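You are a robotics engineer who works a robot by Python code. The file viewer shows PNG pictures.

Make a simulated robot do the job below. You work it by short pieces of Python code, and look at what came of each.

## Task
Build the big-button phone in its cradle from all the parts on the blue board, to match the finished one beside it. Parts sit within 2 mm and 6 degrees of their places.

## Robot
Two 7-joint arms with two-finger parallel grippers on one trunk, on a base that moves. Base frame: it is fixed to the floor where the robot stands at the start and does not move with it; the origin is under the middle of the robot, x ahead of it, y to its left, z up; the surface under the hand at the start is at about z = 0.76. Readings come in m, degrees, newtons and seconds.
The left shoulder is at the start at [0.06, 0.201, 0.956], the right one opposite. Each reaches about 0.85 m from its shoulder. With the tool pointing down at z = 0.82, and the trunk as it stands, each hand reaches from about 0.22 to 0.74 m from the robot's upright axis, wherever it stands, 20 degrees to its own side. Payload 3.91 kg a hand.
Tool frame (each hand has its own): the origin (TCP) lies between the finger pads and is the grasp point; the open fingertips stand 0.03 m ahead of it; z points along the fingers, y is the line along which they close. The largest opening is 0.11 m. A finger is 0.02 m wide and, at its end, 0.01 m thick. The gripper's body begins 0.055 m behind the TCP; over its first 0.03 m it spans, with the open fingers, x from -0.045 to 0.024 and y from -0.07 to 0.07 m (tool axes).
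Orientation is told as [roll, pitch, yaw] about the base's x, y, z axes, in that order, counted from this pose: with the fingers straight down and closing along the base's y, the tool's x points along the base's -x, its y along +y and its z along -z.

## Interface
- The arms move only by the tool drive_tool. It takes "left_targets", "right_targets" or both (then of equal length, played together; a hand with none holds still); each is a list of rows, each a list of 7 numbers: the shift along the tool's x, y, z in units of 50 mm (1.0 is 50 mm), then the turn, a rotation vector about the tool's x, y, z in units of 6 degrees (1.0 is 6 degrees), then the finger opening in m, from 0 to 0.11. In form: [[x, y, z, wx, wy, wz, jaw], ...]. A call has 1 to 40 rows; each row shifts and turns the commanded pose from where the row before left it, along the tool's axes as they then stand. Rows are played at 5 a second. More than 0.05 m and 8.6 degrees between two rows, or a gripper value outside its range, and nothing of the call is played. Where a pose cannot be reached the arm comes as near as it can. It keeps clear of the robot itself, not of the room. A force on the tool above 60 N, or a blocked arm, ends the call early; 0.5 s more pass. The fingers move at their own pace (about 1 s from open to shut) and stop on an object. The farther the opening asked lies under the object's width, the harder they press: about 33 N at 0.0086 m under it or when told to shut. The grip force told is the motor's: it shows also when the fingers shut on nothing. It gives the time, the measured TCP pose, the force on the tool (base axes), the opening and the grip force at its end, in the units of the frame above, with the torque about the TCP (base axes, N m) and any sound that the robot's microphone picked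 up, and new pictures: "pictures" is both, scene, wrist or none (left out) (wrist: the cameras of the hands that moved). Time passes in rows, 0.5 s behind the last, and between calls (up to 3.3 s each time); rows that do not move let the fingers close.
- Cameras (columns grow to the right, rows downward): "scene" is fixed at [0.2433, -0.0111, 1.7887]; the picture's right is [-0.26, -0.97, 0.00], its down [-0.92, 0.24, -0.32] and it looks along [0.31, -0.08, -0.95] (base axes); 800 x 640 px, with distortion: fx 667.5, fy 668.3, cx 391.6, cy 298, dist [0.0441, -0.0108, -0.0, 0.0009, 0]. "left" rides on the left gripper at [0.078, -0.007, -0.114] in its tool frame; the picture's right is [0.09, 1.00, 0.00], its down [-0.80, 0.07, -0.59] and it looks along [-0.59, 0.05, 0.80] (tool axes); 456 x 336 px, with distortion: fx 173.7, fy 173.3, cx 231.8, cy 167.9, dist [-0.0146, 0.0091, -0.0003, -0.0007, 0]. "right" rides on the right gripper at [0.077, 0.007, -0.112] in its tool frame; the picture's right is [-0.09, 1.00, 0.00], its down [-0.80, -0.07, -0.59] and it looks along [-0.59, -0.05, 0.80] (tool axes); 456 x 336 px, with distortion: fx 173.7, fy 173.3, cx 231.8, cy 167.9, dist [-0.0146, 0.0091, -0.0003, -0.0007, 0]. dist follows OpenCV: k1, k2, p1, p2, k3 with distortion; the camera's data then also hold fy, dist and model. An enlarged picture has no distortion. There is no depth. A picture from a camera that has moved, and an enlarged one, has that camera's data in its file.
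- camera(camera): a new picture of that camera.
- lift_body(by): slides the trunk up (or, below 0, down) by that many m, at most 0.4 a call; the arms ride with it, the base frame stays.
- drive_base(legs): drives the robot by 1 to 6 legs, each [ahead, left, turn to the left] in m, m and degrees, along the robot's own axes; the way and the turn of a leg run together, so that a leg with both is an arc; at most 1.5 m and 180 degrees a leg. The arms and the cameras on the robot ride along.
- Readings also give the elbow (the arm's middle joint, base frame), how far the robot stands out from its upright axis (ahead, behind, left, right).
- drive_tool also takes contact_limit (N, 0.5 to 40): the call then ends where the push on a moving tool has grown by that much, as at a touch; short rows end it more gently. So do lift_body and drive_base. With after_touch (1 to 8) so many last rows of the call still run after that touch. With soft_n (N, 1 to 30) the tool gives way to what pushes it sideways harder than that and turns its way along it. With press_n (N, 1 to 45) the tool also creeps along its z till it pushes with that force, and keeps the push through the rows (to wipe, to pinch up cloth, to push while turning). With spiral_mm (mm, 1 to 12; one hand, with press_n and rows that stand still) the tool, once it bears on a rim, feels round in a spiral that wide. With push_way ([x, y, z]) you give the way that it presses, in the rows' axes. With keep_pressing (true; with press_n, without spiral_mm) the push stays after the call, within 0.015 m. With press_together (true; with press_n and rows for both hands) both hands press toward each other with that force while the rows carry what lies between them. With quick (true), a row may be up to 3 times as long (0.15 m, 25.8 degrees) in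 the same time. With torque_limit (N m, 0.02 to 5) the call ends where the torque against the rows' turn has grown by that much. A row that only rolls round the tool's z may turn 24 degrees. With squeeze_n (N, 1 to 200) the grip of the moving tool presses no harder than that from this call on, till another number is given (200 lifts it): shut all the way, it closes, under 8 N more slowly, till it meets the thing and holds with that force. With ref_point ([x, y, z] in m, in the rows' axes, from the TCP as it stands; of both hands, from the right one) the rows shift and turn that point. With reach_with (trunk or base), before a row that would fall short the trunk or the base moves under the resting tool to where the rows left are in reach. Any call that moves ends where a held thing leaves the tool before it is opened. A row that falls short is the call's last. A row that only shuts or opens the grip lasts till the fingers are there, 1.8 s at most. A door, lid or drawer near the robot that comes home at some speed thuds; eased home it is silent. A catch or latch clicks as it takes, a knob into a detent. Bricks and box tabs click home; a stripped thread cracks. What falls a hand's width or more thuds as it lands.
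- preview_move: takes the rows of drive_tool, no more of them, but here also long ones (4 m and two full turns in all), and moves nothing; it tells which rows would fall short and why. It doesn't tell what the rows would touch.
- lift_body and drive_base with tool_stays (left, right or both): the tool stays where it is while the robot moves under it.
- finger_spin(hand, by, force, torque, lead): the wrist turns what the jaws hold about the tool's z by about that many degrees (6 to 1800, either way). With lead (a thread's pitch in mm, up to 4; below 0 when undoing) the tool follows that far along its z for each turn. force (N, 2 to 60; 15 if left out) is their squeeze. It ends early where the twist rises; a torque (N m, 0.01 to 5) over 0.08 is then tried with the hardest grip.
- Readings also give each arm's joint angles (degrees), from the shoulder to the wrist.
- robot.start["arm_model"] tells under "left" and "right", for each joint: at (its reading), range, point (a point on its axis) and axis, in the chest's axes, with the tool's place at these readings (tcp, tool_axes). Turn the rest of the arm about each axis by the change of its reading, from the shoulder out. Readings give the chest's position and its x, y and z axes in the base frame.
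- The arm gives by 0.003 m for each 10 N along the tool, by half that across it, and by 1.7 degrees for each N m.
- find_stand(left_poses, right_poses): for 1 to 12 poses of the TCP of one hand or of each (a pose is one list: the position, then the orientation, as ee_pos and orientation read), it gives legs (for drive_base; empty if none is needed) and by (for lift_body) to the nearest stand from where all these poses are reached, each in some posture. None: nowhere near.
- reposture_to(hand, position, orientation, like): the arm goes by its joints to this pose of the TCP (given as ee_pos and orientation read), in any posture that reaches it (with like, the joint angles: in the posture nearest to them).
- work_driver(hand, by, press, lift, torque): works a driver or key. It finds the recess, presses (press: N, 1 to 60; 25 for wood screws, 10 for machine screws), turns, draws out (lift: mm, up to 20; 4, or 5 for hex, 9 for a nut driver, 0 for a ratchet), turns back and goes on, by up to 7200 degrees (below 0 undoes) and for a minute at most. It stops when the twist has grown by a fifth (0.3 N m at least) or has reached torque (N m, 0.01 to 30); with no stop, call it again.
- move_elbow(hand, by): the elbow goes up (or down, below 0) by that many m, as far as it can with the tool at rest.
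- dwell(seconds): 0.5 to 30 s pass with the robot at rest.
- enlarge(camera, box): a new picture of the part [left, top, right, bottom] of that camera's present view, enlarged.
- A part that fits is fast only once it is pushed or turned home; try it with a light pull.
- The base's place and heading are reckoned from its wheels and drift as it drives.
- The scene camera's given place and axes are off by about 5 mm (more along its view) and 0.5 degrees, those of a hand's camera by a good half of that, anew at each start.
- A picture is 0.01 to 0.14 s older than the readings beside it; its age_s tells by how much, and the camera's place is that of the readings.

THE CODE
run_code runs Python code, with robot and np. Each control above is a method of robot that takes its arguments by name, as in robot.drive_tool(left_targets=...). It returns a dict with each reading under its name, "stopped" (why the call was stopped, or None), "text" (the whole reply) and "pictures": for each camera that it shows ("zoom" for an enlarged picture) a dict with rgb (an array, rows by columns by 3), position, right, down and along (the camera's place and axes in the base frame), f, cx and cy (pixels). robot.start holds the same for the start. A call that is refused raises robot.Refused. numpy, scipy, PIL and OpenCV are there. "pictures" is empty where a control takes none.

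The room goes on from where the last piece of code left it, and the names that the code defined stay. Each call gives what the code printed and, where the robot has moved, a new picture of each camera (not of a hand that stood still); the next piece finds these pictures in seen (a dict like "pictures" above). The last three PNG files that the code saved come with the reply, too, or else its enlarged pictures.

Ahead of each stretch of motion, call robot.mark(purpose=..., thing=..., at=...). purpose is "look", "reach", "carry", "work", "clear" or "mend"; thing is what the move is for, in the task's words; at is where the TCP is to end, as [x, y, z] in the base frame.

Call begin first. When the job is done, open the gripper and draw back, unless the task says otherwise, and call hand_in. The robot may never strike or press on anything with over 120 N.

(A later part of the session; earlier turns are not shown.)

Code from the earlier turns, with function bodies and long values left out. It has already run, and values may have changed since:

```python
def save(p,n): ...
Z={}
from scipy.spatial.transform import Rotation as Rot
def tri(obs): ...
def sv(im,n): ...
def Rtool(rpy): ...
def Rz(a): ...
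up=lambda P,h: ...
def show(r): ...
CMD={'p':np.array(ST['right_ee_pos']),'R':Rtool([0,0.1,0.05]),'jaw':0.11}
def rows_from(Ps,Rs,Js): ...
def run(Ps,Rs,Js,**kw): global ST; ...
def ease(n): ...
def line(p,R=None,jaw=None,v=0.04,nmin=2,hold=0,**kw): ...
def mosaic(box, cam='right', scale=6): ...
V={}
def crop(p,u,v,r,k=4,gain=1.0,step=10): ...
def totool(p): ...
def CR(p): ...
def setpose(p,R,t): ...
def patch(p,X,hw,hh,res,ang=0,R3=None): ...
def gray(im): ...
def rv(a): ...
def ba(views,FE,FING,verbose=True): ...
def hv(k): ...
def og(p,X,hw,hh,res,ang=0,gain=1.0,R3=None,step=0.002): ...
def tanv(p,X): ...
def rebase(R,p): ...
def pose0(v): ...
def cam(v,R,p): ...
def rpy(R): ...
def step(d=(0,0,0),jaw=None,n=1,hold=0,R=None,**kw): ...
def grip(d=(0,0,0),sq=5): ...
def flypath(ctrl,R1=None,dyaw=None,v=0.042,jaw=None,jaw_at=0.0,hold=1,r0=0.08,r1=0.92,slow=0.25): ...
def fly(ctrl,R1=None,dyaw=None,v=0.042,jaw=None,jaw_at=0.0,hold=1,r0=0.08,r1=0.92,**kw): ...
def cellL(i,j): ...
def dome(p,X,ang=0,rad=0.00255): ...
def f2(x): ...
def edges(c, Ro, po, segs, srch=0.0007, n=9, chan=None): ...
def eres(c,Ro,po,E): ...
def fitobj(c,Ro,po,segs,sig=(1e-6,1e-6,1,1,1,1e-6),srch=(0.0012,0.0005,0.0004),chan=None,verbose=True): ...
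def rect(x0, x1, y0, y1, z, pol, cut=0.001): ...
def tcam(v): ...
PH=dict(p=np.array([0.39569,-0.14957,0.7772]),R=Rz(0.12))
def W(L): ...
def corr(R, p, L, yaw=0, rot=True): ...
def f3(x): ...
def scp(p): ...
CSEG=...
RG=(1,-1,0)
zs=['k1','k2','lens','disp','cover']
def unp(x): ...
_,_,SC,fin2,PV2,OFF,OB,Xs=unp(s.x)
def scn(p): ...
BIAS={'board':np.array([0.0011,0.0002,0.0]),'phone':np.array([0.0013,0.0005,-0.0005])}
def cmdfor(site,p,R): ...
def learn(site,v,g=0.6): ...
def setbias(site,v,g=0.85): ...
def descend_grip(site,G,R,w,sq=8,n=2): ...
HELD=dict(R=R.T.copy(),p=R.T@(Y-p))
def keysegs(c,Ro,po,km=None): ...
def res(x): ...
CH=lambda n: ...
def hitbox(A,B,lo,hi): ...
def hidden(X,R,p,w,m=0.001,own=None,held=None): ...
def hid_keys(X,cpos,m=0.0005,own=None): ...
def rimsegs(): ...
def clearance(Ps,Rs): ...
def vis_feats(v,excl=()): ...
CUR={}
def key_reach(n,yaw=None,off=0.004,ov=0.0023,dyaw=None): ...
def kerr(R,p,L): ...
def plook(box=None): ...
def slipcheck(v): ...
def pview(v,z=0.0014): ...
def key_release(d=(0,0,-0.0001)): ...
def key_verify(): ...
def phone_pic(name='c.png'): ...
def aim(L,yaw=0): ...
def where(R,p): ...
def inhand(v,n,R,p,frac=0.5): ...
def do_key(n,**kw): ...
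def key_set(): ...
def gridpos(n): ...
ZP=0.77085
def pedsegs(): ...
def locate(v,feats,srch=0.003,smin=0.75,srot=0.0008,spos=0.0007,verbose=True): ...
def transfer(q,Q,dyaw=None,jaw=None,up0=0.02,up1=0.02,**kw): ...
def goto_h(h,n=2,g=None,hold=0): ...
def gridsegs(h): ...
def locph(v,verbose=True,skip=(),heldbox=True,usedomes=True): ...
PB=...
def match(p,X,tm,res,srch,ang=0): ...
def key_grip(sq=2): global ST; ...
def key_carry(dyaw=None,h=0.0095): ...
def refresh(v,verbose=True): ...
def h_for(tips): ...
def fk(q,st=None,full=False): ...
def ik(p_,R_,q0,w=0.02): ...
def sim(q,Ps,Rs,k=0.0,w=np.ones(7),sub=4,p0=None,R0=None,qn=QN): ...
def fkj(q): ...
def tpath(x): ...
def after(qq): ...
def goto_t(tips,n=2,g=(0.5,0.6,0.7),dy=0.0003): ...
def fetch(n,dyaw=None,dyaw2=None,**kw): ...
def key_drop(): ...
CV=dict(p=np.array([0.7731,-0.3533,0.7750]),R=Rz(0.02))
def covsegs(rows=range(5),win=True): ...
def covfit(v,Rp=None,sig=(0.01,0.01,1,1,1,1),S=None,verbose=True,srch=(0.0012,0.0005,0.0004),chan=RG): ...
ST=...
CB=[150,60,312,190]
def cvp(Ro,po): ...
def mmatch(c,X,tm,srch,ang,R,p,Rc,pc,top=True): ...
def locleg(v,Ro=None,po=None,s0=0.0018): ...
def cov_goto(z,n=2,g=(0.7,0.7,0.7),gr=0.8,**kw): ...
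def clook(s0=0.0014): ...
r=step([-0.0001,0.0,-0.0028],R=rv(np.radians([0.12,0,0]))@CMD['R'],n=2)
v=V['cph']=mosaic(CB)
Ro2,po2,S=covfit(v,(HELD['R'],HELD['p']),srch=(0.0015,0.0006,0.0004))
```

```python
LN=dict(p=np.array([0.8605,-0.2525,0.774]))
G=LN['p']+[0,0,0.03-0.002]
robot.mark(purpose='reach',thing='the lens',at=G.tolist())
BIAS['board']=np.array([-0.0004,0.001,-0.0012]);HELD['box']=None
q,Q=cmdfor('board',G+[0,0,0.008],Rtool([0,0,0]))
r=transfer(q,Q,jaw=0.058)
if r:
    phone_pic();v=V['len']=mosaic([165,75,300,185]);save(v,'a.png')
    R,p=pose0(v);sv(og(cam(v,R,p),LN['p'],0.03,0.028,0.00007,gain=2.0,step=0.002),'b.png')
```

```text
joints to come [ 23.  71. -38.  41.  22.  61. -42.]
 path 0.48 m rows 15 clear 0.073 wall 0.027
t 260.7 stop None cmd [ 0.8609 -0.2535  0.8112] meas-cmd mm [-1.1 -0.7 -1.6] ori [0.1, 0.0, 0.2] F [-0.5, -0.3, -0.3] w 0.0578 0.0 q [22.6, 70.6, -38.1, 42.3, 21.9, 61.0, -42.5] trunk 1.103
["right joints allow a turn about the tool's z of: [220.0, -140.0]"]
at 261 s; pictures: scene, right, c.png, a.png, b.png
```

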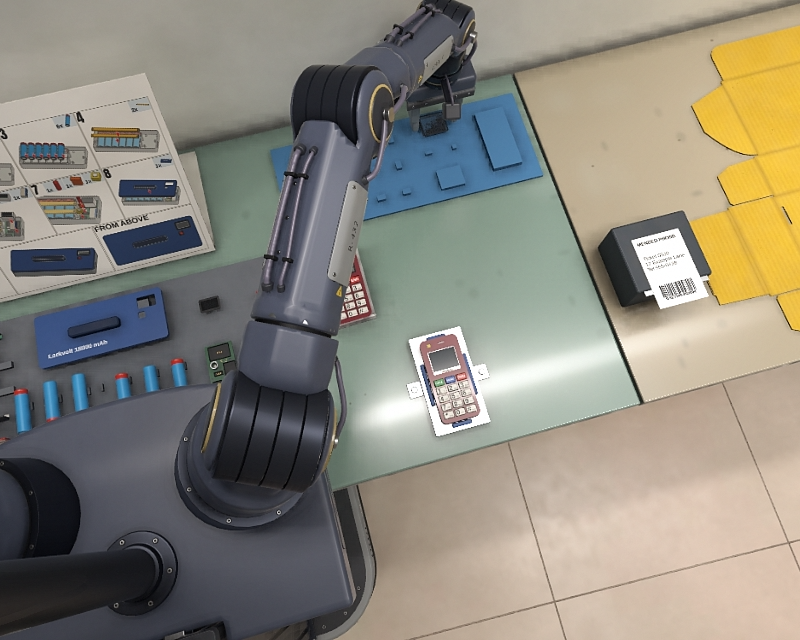

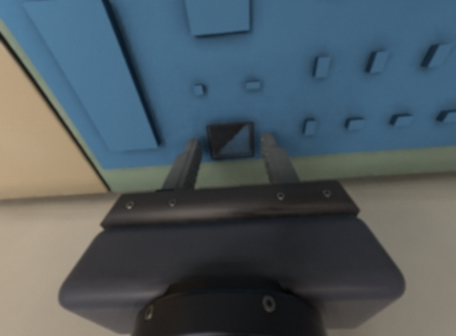

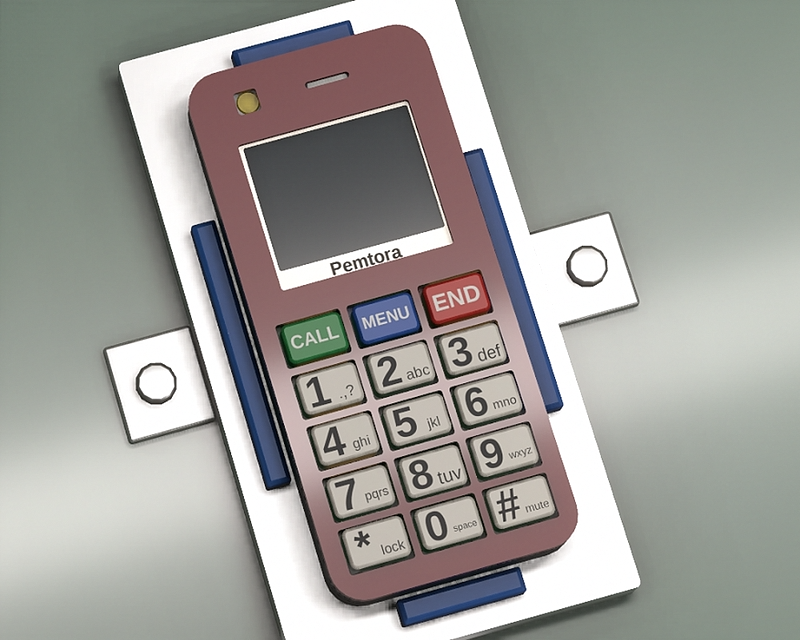

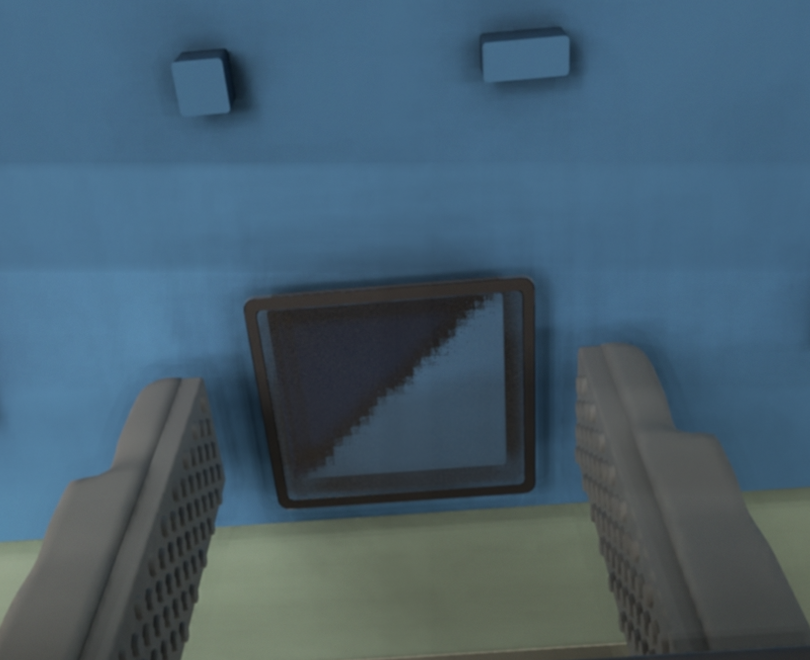

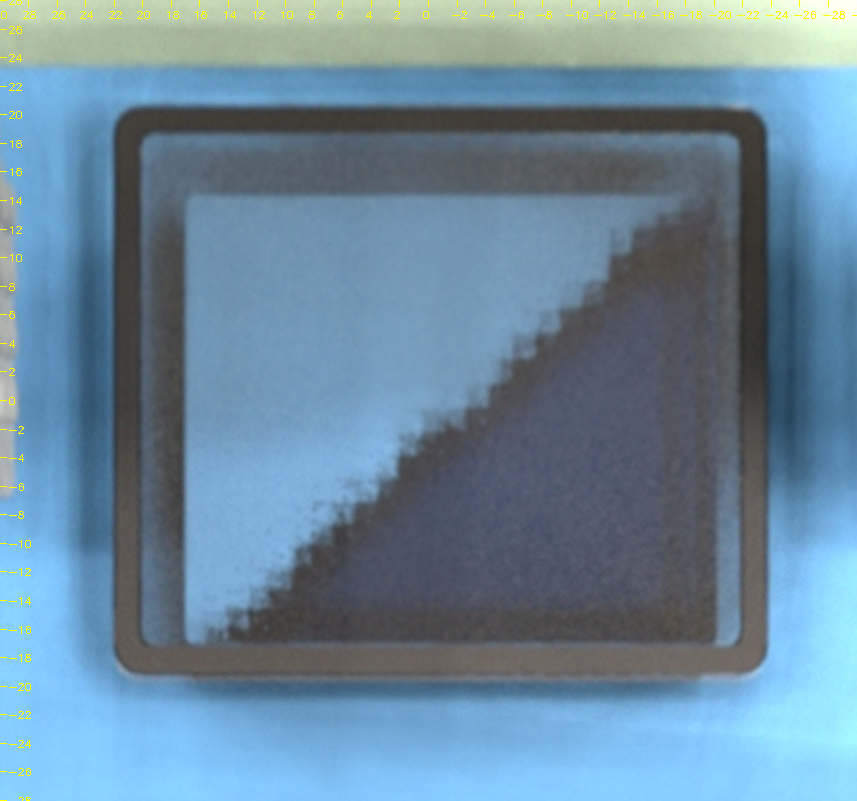

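```python
vw=V['lenw']=mosaic([165,20,400,185]);R,p=locate(vw,{});V['len']['T']=(R,p)
c=cam(V['len'],R,p)
def sizefit(c,Ro,po,hx,hy,chan,pol,srch=0.0008,cut=0.003):
    S=rect(-hx,hx,-hy,hy,0,pol,cut);E=edges(c,Ro,po,S,srch,n=12,chan=chan)
    o=[np.median([q[4] for q in E if q[0]==i]) for i in range(4)];sd=[np.std([q[4] for q in E if q[0]==i]) for i in range(4)]
    y0,x1,y1,x0=-hy+o[0],hx-o[1],hy-o[2],-hx+o[3]
    print('x %.2f..%.2f (%.2f, c %.2f) y %.2f..%.2f (%.2f, c %.2f)'%tuple(np.array([x0,x1,x1-x0,(x0+x1)/2,y0,y1,y1-y0,(y0+y1)/2])*1000),'sd',np.round(np.array(sd)*1000,2))
    return x0,x1,y0,y1
BL=(0,0,1)
for z in(0.773,0.774):
    P=np.array([0.8605,-0.2525,z]);print(z)
    sizefit(c,np.eye(3),P,0.0198,0.0227,BL,-1,0.0012);sizefit(c,np.eye(3),P,0.018,0.021,BL,1,0.001)
sv(np.vstack([og(c,[0.8605-0.019,-0.2525+dy,0.774],0.012,0.004,0.000025,gain=2.2,step=0.001) for dy in(0.015,-0.015)]),'a.png')
print(zs,OFF.keys())
```

```text
 locate pts 0 rms 0.00 edges 50 med 0.27 sd [0.08 0.08 0.17] p [ 860.78 -253.26  809.06] rpy [0.14 0.02 0.26] vs readings [-0.2   0.65 -0.22] vs cmd [-0.12  0.24 -2.14]
0.773
x -20.76..20.90 (41.66, c 0.07) y -23.30..22.78 (46.08, c -0.26) sd [0.03 0.02 0.01 0.82]
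numpy/_core/fromnumeric.py:3860: RuntimeWarning: Mean of empty slice.
  return _methods._mean(a, axis=axis, dtype=dtype,
numpy/_core/_methods.py:144: RuntimeWarning: invalid value encountered in scalar divide
  ret = ret.dtype.type(ret / rcount)
numpy/_core/_methods.py:222: RuntimeWarning: Degrees of freedom <= 0 for slice
  ret = _var(a, axis=axis, dtype=dtype, out=out, ddof=ddof,
numpy/_core/_methods.py:180: RuntimeWarning: invalid value encountered in divide
  arrmean = um.true_divide(arrmean, div, out=arrmean,
numpy/_core/_methods.py:214: RuntimeWarning: invalid value encountered in scalar divide
  ret = ret.dtype.type(ret / rcount)
x -17.24..nan (nan, c nan) y -21.27..20.81 (42.09, c -0.23) sd [0.02  nan 0.03 0.02]
0.774
x -19.58..20.24 (39.82, c 0.33) y -23.12..22.67 (45.79, c -0.22) sd [0.03 0.02 0.01 0.04]
x -17.65..18.42 (36.07, c 0.38) y -21.10..20.72 (41.82, c -0.19) sd [0.02 0.02 0.03 0.1 ]
['k1', 'k2', 'lens', 'disp', 'cover'] dict_keys(['k1', 'k2', 'lens', 'disp', 'cover'])
at 261 s; pictures: a.png
```

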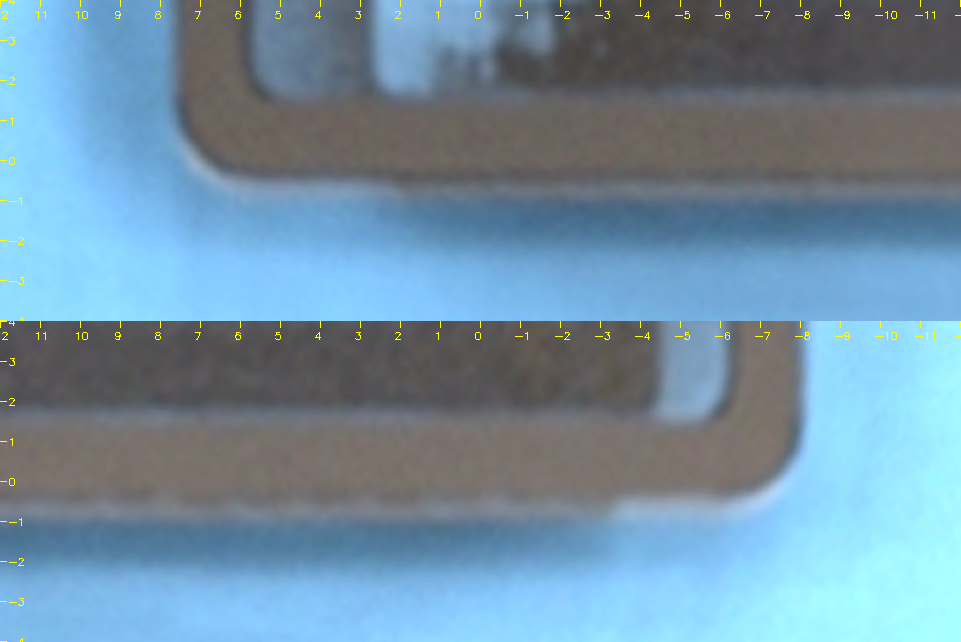

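```python
import warnings;warnings.filterwarnings('ignore')
cs=setpose(Z['b'],*SC)
print('ZP',ZP)
ims=[]
for nm,cc in(('hand',c),('scene',cs)):
    ims.append(og(cc,[0.838,-0.2525,0.77085],0.035,0.047,0.000125,gain=1.6,step=0.005))
sv(np.hstack(ims),'a.png')
for nm,cc in(('hand',c),('scene',cs)):
    print(nm,cc['position'])
    P=np.array([0.8607,-0.2527,0.774])
    sizefit(cc,np.eye(3),P,0.0198,0.0228,BL,-1,0.0008);sizefit(cc,np.eye(3),P,0.018,0.021,BL,1,0.0008)
print('cover in scene');Rc_,pc_=fitobj(cs,CV['R'],CV['p'],CSEG,sig=(1e-6,1e-6,1,1,1,1e-6),chan=RG)
sizefit(cs,Rc_,pc_+Rc_@[0.02825,0,0],0.065,0.03,RG,1,0.0009,cut=0.012)
```

```text
ZP 0.77085
hand [ 0.7786 -0.2463  0.9291]
x -19.76..20.04 (39.80, c 0.14) y -22.91..22.87 (45.78, c -0.02) sd [0.03 0.02 0.01 0.04]
x -17.85..18.22 (36.07, c 0.18) y -20.90..20.92 (41.82, c 0.01) sd [0.01 0.03 0.03 0.11]
scene [ 0.2466 -0.0115  1.7789]
x -19.93..20.24 (40.17, c 0.15) y -22.91..23.07 (45.97, c 0.08) sd [0.01 0.01 0.02 0.14]
x nan..18.24 (nan, c nan) y -20.87..20.95 (41.82, c 0.04) sd [0.01 0.01 0.03  nan]
cover in scene
fit n 156 med px 0.05 drot [0.   0.   0.01] dp [ 0.07  0.09 -0.  ] seg mm [0.02, -0.01, -0.02, -0.01, -0.02, -0.03, 0.0, 0.01]
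x -64.93..64.98 (129.91, c 0.02) y -30.02..29.99 (60.02, c -0.01) sd [0.02 0.02 0.02 0.01]
at 261 s; pictures: a.png
```

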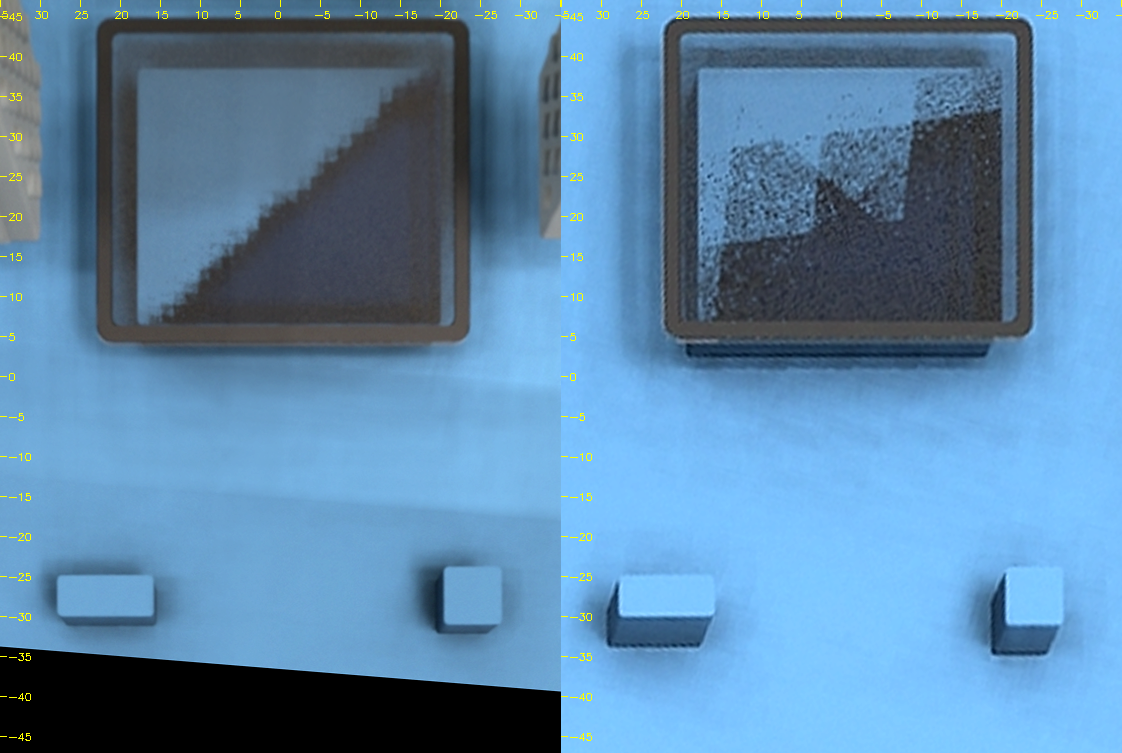

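```python
LSEG=rect(-0.0199,0.0199,-0.02289,0.02289,0,-1,0.003)[::1]+rect(-0.01803,0.01803,-0.02091,0.02091,0,1,0.003)
LSEG=[s for i,s in enumerate(LSEG) if i not in(3,7)]+[((-0.0199,0.0212,0),(-0.0199,0.0180,0),-1),((-0.0199,-0.0192,0),(-0.0199,-0.0212,0),-1),((-0.01803,0.0195,0),(-0.01803,0.005,0),1)]
def lensfit(v,Ro,po,sig=(0.003,0.003,1,1,1,1),srch=(0.0012,0.0005,0.0004),S=None,chan=BL):
    S2=[]
    for A,B,pol in (S or LSEG):
        A=np.array(A);B=np.array(B);m=max(1,int(np.linalg.norm(B-A)/0.008))
        for k in range(m):
            a,b=A+(B-A)*k/m,A+(B-A)*(k+1)/m
            if not hidden(np.array([a,b])@Ro.T+po,np.eye(3),np.zeros(3),v['width'],0.0008).any(): S2.append((a,b,pol))
    Ro,po=fitobj(tcam(v),Ro,po,S2,sig,srch=srch,chan=chan)
    print(' lens in tool',(po*1000).round(2),Rot.from_matrix(Rtool([0,0,0])@Ro).as_euler('xyz',degrees=True).round(2));return Ro,po
v=V['len'];R,p=v['T'];Ro,po=lensfit(v,R.T,R.T@(np.array([0.86085,-0.2527,0.774])-p))
e=p-v['cmdp'];m=np.array([-0.0005,0.0006,-0.0015]);reg=0.4*(m-e)
d=R@(po-[0,0,0.0282])-reg;print('shift',d*1000)
p0_=CMD['p'];Q=Rz(-0.15)@CMD['R']
run([p0_+d*0.6,p0_+d],[Q,Q],[CMD['jaw'],0.0],squeeze_n=5)
for k in range(4):
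    if k>0 and ST['right_width']<0.0465 and ST['right_grip_force']>3: break
    ST=robot.dwell(seconds=0.5)
print(ST['right_width'],ST['right_grip_force'],ST['right_contact_force'],ST['clock'])
v=V['leng']=mosaic(PB);save(v,'a.png')
Ro,po=lensfit(v,Ro,np.array([0,0,0.0282]),srch=(0.0015,0.0006,0.0004))
```

```text
fit n 130 med px 0.11 drot [-0.07  0.08 -0.04] dp [-0.02 -0.01 -0.  ] seg mm [-0.01, -0.05, -0.02, 0.01, 0.04, 0.03, 0.01, -0.01]
 lens in tool [-0.1   0.46 35.06] [-0.07  0.05 -0.22]
shift [ 0.2504  0.3373 -7.1127]
t 262.3 stop None cmd [ 0.8612 -0.2532  0.8041] meas-cmd mm [-1.1  0.3 -0.6] ori [0.2, -0.1, -0.3] F [-0.1, 0.1, 0.8] w 0.0455 8.3 q [22.9, 71.1, -37.9, 42.3, 22.1, 60.2, -42.2] trunk 1.103
["right joints allow a turn about the tool's z of: [220.0, -140.0]"]
0.0454 6.5 [0.7, -0.6, -0.3] 262.8
fit n 92 med px 0.13 drot [ 1.33  0.78 -0.27] dp [ 0.1   0.03 -0.53] seg mm [0.02, 0.01, -0.0, -0.01, 0.08, -0.02, -0.04, -0.03]
 lens in tool [ 0.1   0.03 27.67] [-1.41  0.83  0.04]
at 263 s; pictures: scene, right, a.png
```

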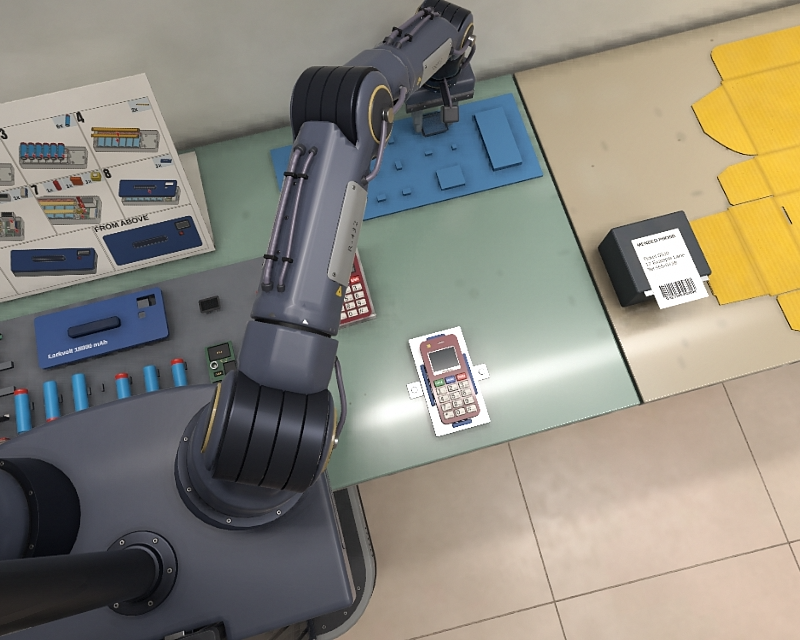

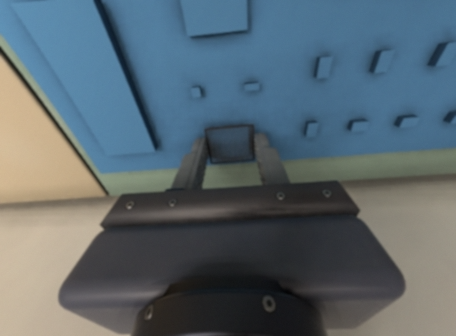

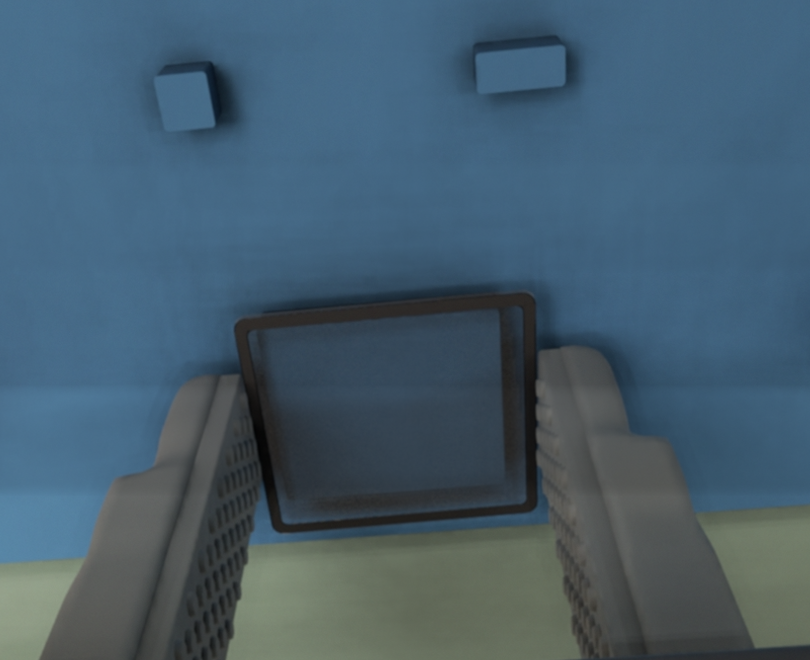

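```python
Ro,po=lensfit(V['leng'],Ro,po,sig=(0.05,0.05,1,1,1,1),srch=(0.0005,0.0004,0.0004))
v=V['covg'];Rc_,pc_,_=covfit(v,(HELD['R'],HELD['p']))
print('window (R chan)');sizefit(tcam(v),Rc_,pc_+Rc_@[0.05625,0,0],0.01825,0.0212,(1,0,0),-1,0.0006)
print('window (RG chan)');sizefit(tcam(v),Rc_,pc_+Rc_@[0.05625,0,0],0.01825,0.0212,RG,-1,0.0006)
print('scene');Rc2,pc2=fitobj(cs,CV['R'],CV['p'],CSEG,sig=(1e-6,1e-6,1,1,1,1e-6),chan=RG);sizefit(cs,Rc2,pc2+Rc2@[0.05625,0,0],0.01825,0.0212,(1,0,0),-1,0.0006)
COVH=dict(HELD)
# cover on the phone, seen by the scene camera
phone_pic();cp_=scp(Z['s']);Rp_,pp_=fitobj(cp_,PH['R'],W([0,0,0.0052]),[s for s in covsegs() if abs(s[0][1])>0.029]+rect(0.038,0.0745,-0.0212,0.0212,0,-1,0.003),sig=(1e-6,1e-6,1,1,1,1e-6),chan=RG)
sv(np.hstack([og(cp_,W([0.028,0,0.0052]),0.04,0.075,0.00015,gain=1.2,R3=PH['R'],step=0.005),og(tcam(V['leng']),po,0.03,0.075,0.00015,gain=2,R3=Ro,step=0.005)]),'a.png')
```

```text
fit n 92 med px 0.12 drot [ 0.09 -0.01  0.06] dp [-0.    0.01  0.01] seg mm [0.02, 0.01, -0.0, -0.01, 0.07, -0.02, -0.03, -0.03]
 lens in tool [ 0.1   0.03 27.68] [-1.5   0.82 -0.01]
fit n 257 med px 0.10 drot [-0. -0. -0.] dp [-0. -0.  0.] seg mm [0.0, -0.03, -0.02, -0.01, 0.01, 0.01, -0.01, -0.06]
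window (R chan)
x -18.22..18.22 (36.44, c -0.00) y -21.24..21.23 (42.46, c -0.00) sd [0.02 0.01 0.02 0.02]
window (RG chan)
x -18.24..18.24 (36.49, c 0.00) y -21.18..21.17 (42.35, c -0.01) sd [0.03 0.07 0.01 0.02]
scene
fit n 156 med px 0.05 drot [0.   0.   0.01] dp [ 0.07  0.09 -0.  ] seg mm [0.02, -0.01, -0.02, -0.01, -0.02, -0.03, 0.0, 0.01]
x -17.86..18.25 (36.11, c 0.19) y -21.27..20.94 (42.21, c -0.17) sd [0.01 0.01 0.02 0.33]
fit n 122 med px 0.17 drot [-0.   -0.    0.63] dp [ 1.05 -0.51  0.  ] seg mm [-0.03, -0.02, -0.05, -0.04, -0.04, -0.04, 0.0, -0.05]
at 263 s; pictures: c.png, a.png
```

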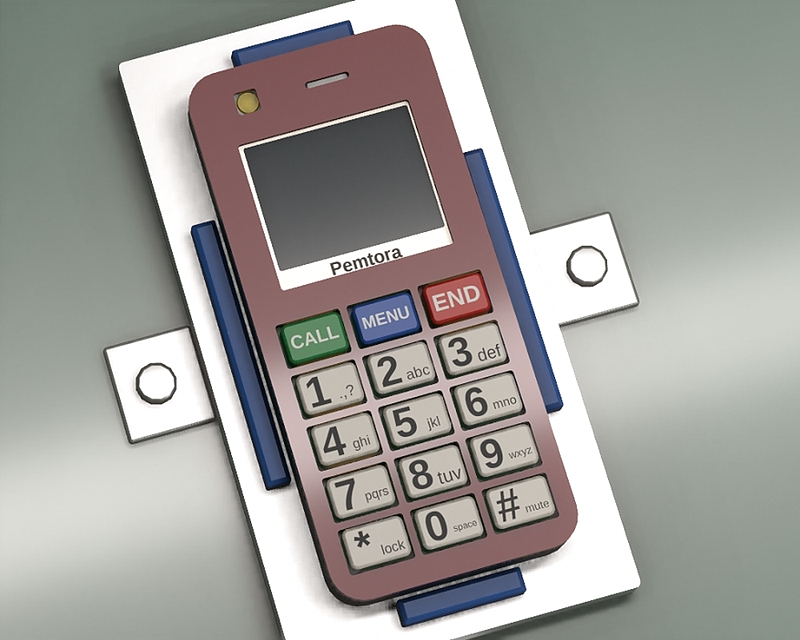

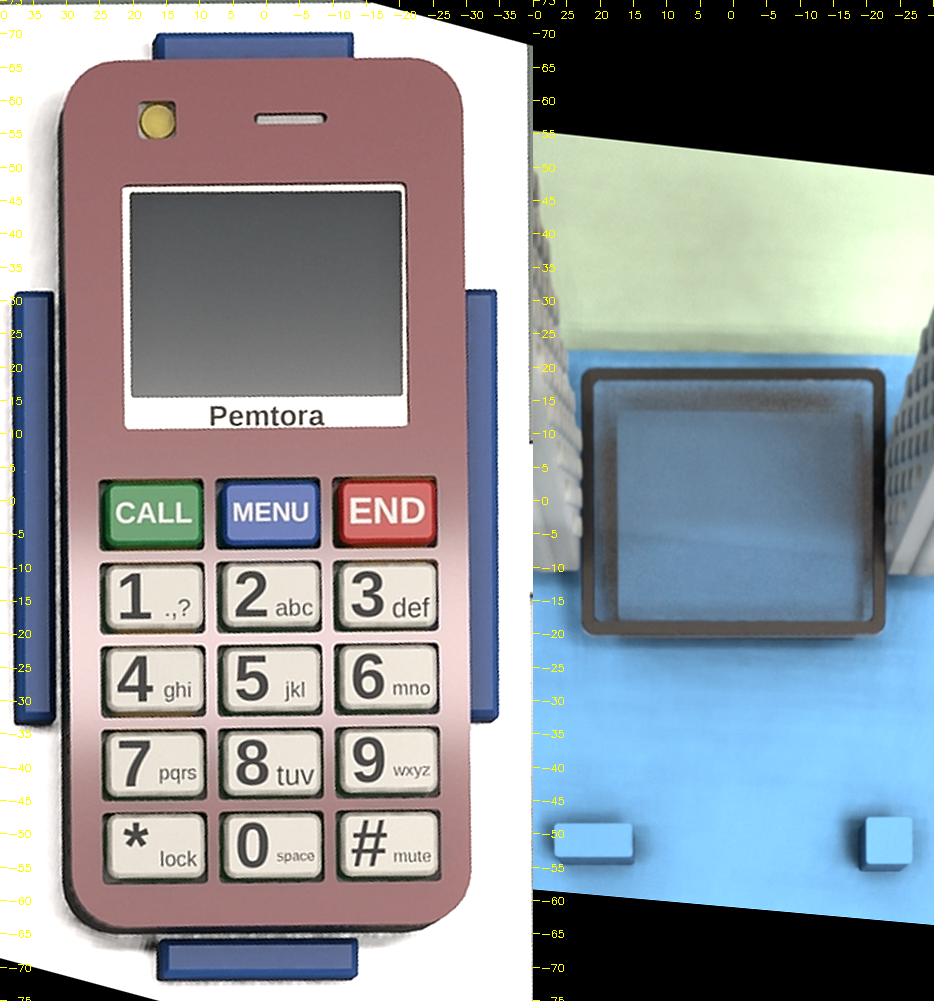

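```python
LH=dict(R=Ro.copy(),p=po.copy())
# aim with the roll left in (tool stays level across), pitch taken out
eul=Rot.from_matrix(Rtool([0,0,0])@Ro).as_euler('xyz',degrees=True)
HELD.update(R=Rtool([0,0,0]).T@Rot.from_euler('xyz',[0,eul[1]*0.8,eul[2]],degrees=True).as_matrix(),p=po,cy=None,box=None);CUR['n']='lens'
BIAS['phone']=np.array([-0.0005,0.0005,-0.0012])
t,Rg=aim([0.05625-0.0001,0.0002,0.012],yaw=0.25);q,Q=cmdfor('phone',t,Rg);print(t,rpy(Rg),rpy(Q))
robot.mark(purpose='carry',thing='the lens',at=(t-[0,0,0.004]).tolist())
r=transfer(q,Q,up0=0.02,up1=0.02)
if r:
    v=V['lph']=mosaic([160,35,305,185]);save(v,'a.png')
```

```text
[ 0.4512 -0.1495  0.8169] [-0.0002 -0.657   0.1142] [ 0.02  -0.557  0.034]
 joints to come [ 59.  29. -14. 133.  21.   0. -91.]
 path 0.46 m rows 15 clear 0.068 wall 0.027
t 266.1 stop None cmd [ 0.4517 -0.15    0.8181] meas-cmd mm [-0.4 -1.  -1.9] ori [-0.2, -0.7, 0.2] F [-0.2, -0.2, 0.6] w 0.0458 6.9 q [59.9, 29.0, -12.4, 132.8, 20.9, -0.6, -91.1] trunk 1.1055
["right joints allow a turn about the tool's z of: [360.0, -260.0]"]
at 266 s; pictures: scene, right, a.png
```

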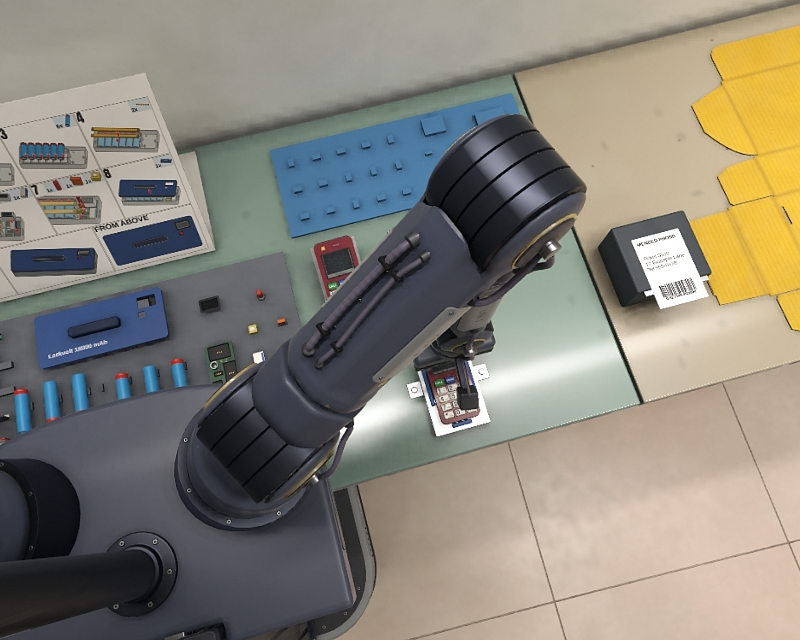

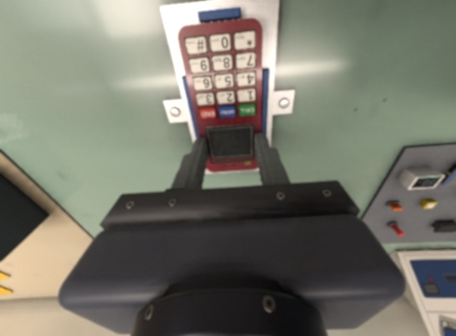

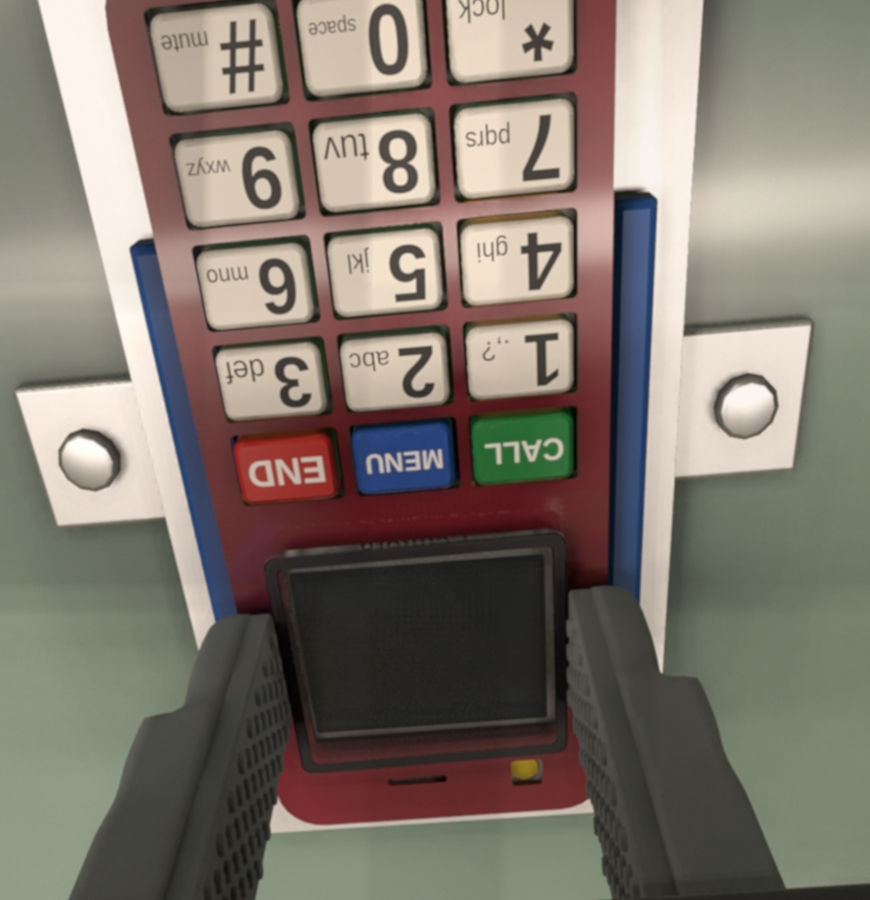

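```python
LB=[160,35,305,185]
def outsegs():
    S=[]
    for x0 in np.arange(-0.027,0.08,0.008): S+=[((x0+0.008,0.03,0),(x0,0.03,0),1),((x0,-0.03,0),(x0+0.008,-0.03,0),1)]
    for y0 in np.arange(-0.02,0.019,0.008): S.append(((0.09321,y0,0),(0.09321,y0+0.008,0),1))
    return S
def holesegs():
    S=[];hx,hy=0.00535,0.00785
    for i in(1,2,3):
        x=0.025-0.0125*i
        for j,y in enumerate((0.0175,0,-0.0175)): S.append(((x-hx,y+hy-0.0015,0),(x-hx,y-hy+0.0015,0),-1))
    return S
def llook(v=None,held=True):
    if v is None: v=V['lph']=mosaic(LB)
    R,p=pose0(v);R=Rz(-0.6)@R;p=p+[-0.0003,0.0007,-0.0003]
    Rc,pc,S=covfit(v,(R.T@PH['R'],R.T@(W([0,0,0.0052])-p)),sig=(0.0005,0.0005,1,1,1,1),S=outsegs()+holesegs(),srch=(0.0015,0.0006,0.0004))
    E=edges(tcam(v),Rc,pc,S,0.0004,chan=RG);g=lambda f:round(float(np.median([q[4] for q in E if f(q[1])]))*1000,3)
    print(' res sides',g(lambda P:abs(P[1])>0.029),'end',g(lambda P:P[0]>0.09),'holes',g(lambda P:abs(P[1])<0.029 and P[0]<0.03))
    Rl,pl=LH['R'],LH['p'];w=Rc.T@(pl-pc)*1000-[56.25,0,0];e=Rot.from_matrix(Rc.T@Rl).as_euler('xyz',degrees=True)
    tips=(Rc.T@(np.array([0,0,0.03])-pc))[2]*1000
    if held: print(' >> lens off window',w.round(2),'rpy',e.round(2),'tips over cover %.2f'%tips)
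    CUR.update(d=w,e=e,Rc=Rc,pc=pc,tips=tips);return v
v=llook(V['lph'])
_=lensfit(v,LH['R'],LH['p'],sig=(0.05,0.05,1,1,1,1),srch=(0.0005,0.0004),S=[s for i,s in enumerate(LSEG) if i<3]+[((-0.0199,0.0212,0),(-0.0199,0.008,0),-1),((-0.0199,-0.009,0),(-0.0199,-0.0212,0),-1)],chan=RG)
sv(np.hstack([og(tcam(v),LH['p'],0.028,0.028,0.00008,gain=2.5,R3=LH['R']),og(tcam(V['leng']),LH['p'],0.028,0.028,0.00008,gain=2,R3=LH['R'])]),'a.png')
```

```text
fit n 186 med px 0.17 drot [ 0.01  0.24 -0.02] dp [-0.3  -0.77  0.02] seg mm [0.24, 0.03, 0.23, 0.01, 0.11, -0.09, -0.04, -0.17]
 res sides -0.012 end 0.008 holes -0.003
 >> lens off window [-0.17 -0.11  6.69] rpy [-1.64 -0.07 -0.2 ] tips over cover 4.37
fit n 24 med px 0.06 drot [-0.   -0.    0.01] dp [-0.04  0.01 -0.02] seg mm [-0.0, -0.01, 0.01, -0.0, None, None]
 lens in tool [ 0.06  0.04 27.66] [-1.5   0.82 -0.02]
at 266 s; pictures: a.png
```

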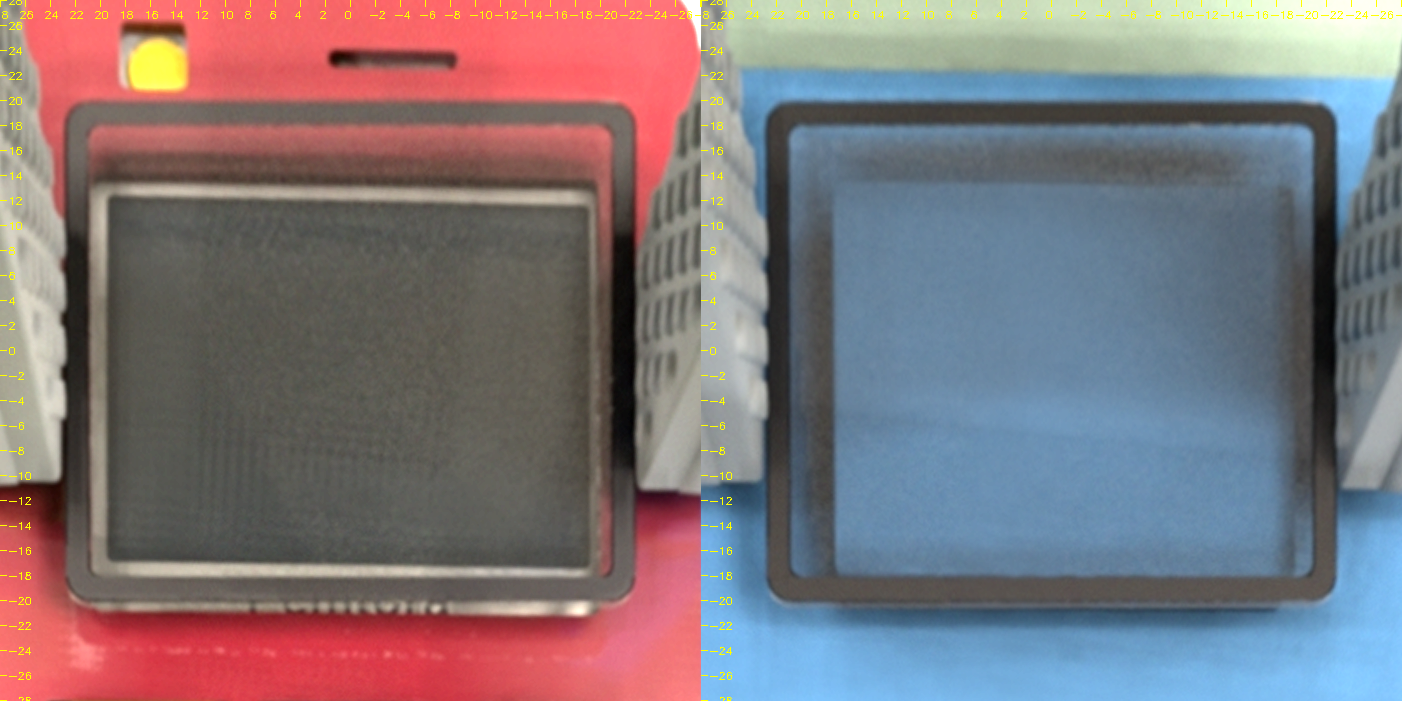

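```python
step([0.00012,0.00025,-0.0038],R=Rz(0.15)@CMD['R'],n=2);v=llook()
def lchk(v,Rp=None,srch=(0.0008,0.0004),chan=RG):
    Rp=Rp or (LH['R'],LH['p'])
    return lensfit(v,*Rp,sig=(0.05,0.05,1,1,1,1),srch=srch,S=[s for i,s in enumerate(LSEG) if i<3]+[((-0.0199,0.020,0),(-0.0199,-0.020,0),-1)],chan=chan)
_=lchk(v)
def lview(v): return og(tcam(v),CUR['pc']+CUR['Rc']@[0.05625,0,0.0012],0.032,0.028,0.00007,gain=2.2,R3=CUR['Rc'])
sv(lview(v),'a.png')
```

```text
t 266.8 stop None cmd [ 0.4518 -0.1498  0.8143] meas-cmd mm [ 1.4 -0.9 -2. ] ori [-0.2, -0.7, 0.2] F [0.4, 0.7, 1.1] w 0.0458 6.9 q [60.5, 29.7, -11.7, 132.5, 20.8, -1.1, -91.0] trunk 1.1055
["right joints allow a turn about the tool's z of: [330.0, -190.0]"]
fit n 185 med px 0.15 drot [ 0.01  0.25 -0.01] dp [-0.56 -0.26  0.4 ] seg mm [0.23, 0.02, 0.23, 0.02, 0.14, -0.07, -0.05, -0.18]
 res sides -0.012 end 0.008 holes -0.001
 >> lens off window [ 0.9  -0.02  3.39] rpy [-1.64 -0.17 -0.19] tips over cover 1.07
fit n 49 med px 0.07 drot [0.2  0.   0.61] dp [ 2.27  0.12 -3.6 ] seg mm [0.0, 0.0, -0.01, 0.01, 0.0, -0.03, 0.0, -0.03]
 lens in tool [ 2.37  0.15 24.08] [-1.7   0.82 -0.63]
at 267 s; pictures: scene, right, a.png
```

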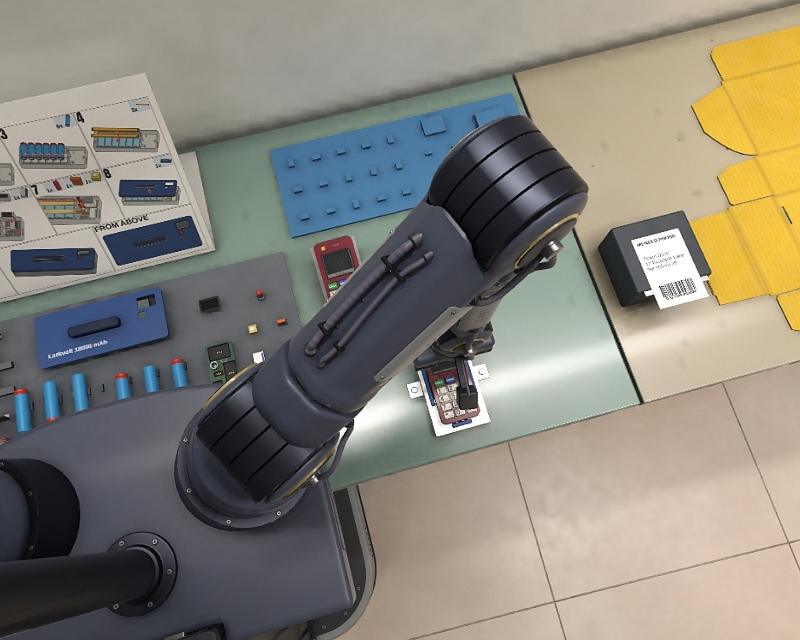

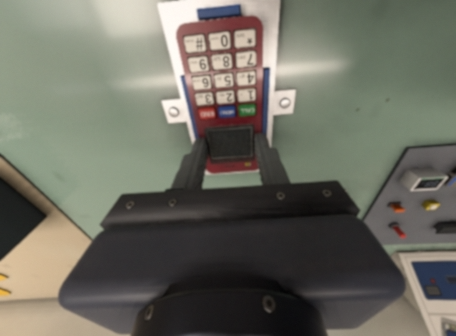

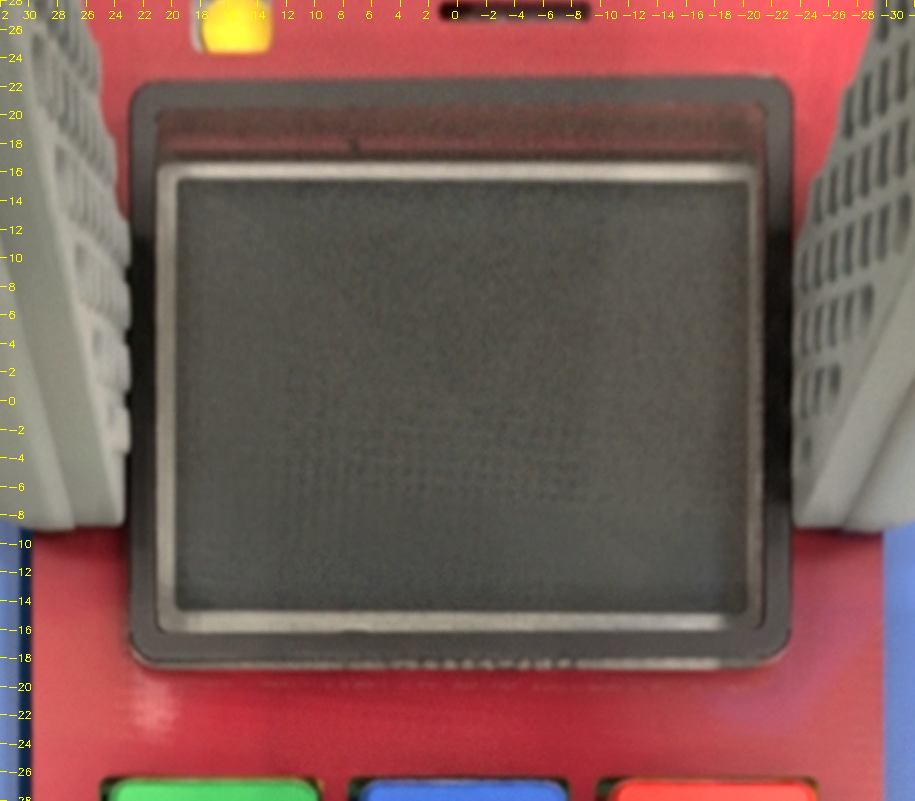

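```python
step([-0.0008,0.0001,-0.0002],n=1);v=llook()
def lchk(v,Rp=None,srch=(0.0008,0.0004),sig=(0.002,0.002,1,1,1,0.0003)):
    Rp=Rp or (LH['R'],LH['p'])
    return lensfit(v,*Rp,sig=sig,srch=srch,S=[s for i,s in enumerate(LSEG) if i<3],chan=RG)
_=lchk(v);sv(lview(v),'a.png')
```

```text
t 267.1 stop None cmd [ 0.451  -0.1497  0.8141] meas-cmd mm [ 2.1 -0.9 -1.8] ori [-0.2, -0.8, 0.2] F [0.7, -0.2, 1.5] w 0.0458 7.5 q [60.7, 29.7, -11.5, 132.5, 20.8, -1.2, -91.0] trunk 1.1055
["right joints allow a turn about the tool's z of: [330.0, -190.0]"]
fit n 185 med px 0.23 drot [ 0.02  0.44 -0.  ] dp [-0.59 -0.34 -0.04] seg mm [0.28, 0.04, 0.26, 0.02, 0.14, 0.01, -0.02, -0.04]
 res sides -0.018 end 0.015 holes -0.017
 >> lens off window [0.83 0.21 3.14] rpy [-1.63 -0.43 -0.18] tips over cover 0.82
fit n 24 med px 0.07 drot [-0.   -0.    0.49] dp [-0.23  0.   -0.  ] seg mm [0.0, 0.02, -0.01, 0.02]
 lens in tool [-0.13  0.03 27.68] [-1.5   0.82 -0.51]
at 267 s; pictures: scene, a.png
```

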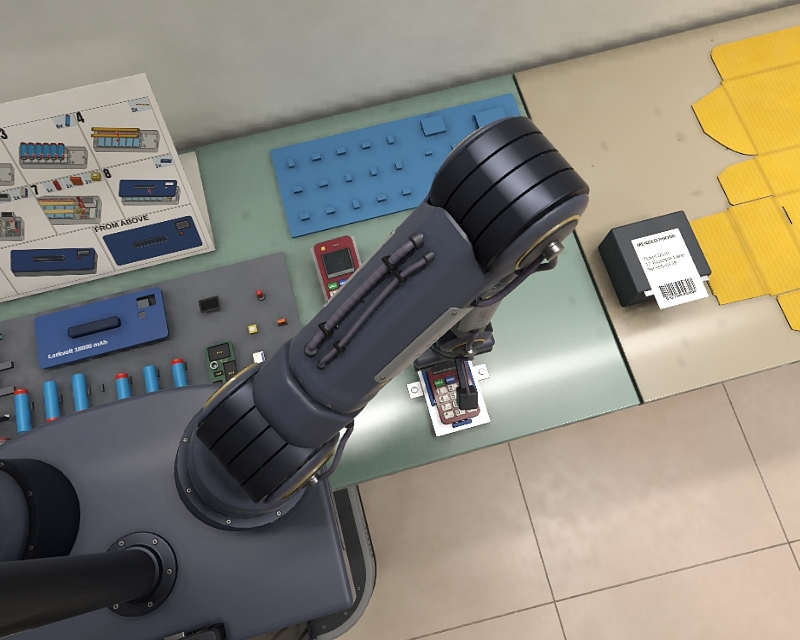

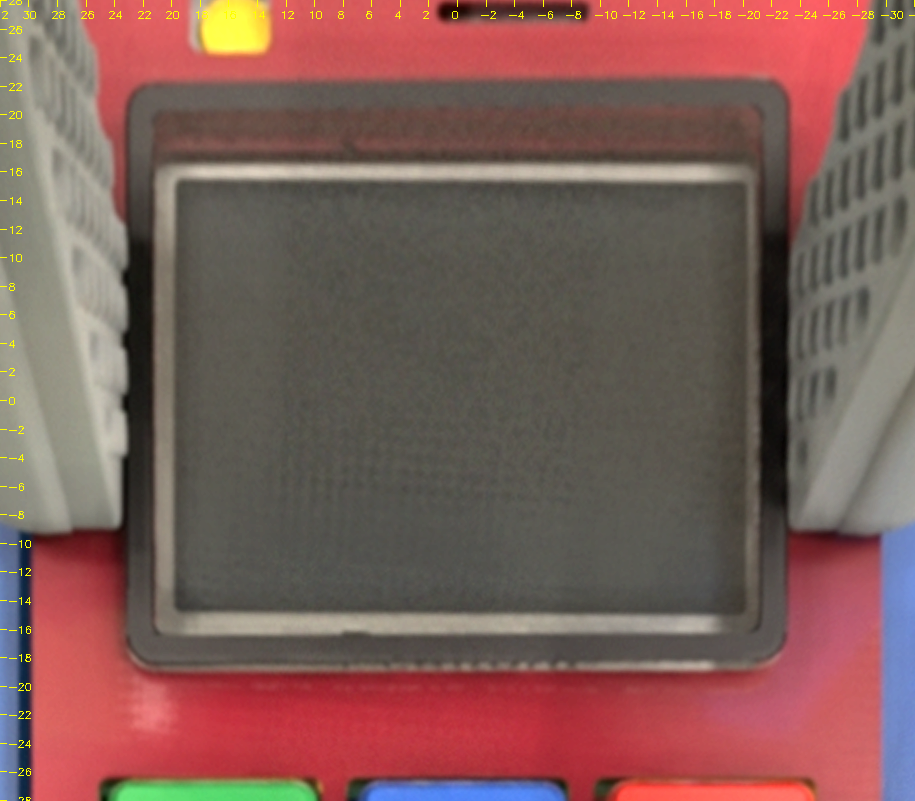

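```python
step([-0.0008,0.0,0.0002],n=1);v=llook();_=lchk(v);sv(lview(v),'a.png')
```

```text
t 267.6 stop None cmd [ 0.4502 -0.1497  0.8143] meas-cmd mm [ 2.5 -1.  -0.7] ori [-0.1, -0.8, 0.3] F [0.4, 0.6, 0.2] w 0.0458 6.8 q [61.1, 29.7, -11.3, 132.6, 20.7, -1.3, -91.0] trunk 1.1055
["right joints allow a turn about the tool's z of: [330.0, -190.0]"]
fit n 186 med px 0.16 drot [ 0.01  0.25 -0.08] dp [-1.1   0.05  0.59] seg mm [0.23, 0.02, 0.23, 0.02, 0.11, -0.09, -0.04, -0.17]
 res sides -0.017 end 0.007 holes -0.002
 >> lens off window [-0.28  0.08  3.03] rpy [-1.56 -0.18 -0.27] tips over cover 0.71
fit n 24 med px 0.07 drot [-0.   -0.    0.62] dp [-0.29  0.   -0.  ] seg mm [-0.0, -0.0, 0.01, -0.0]
 lens in tool [-0.19  0.03 27.68] [-1.5   0.82 -0.63]
at 268 s; pictures: scene, a.png
```

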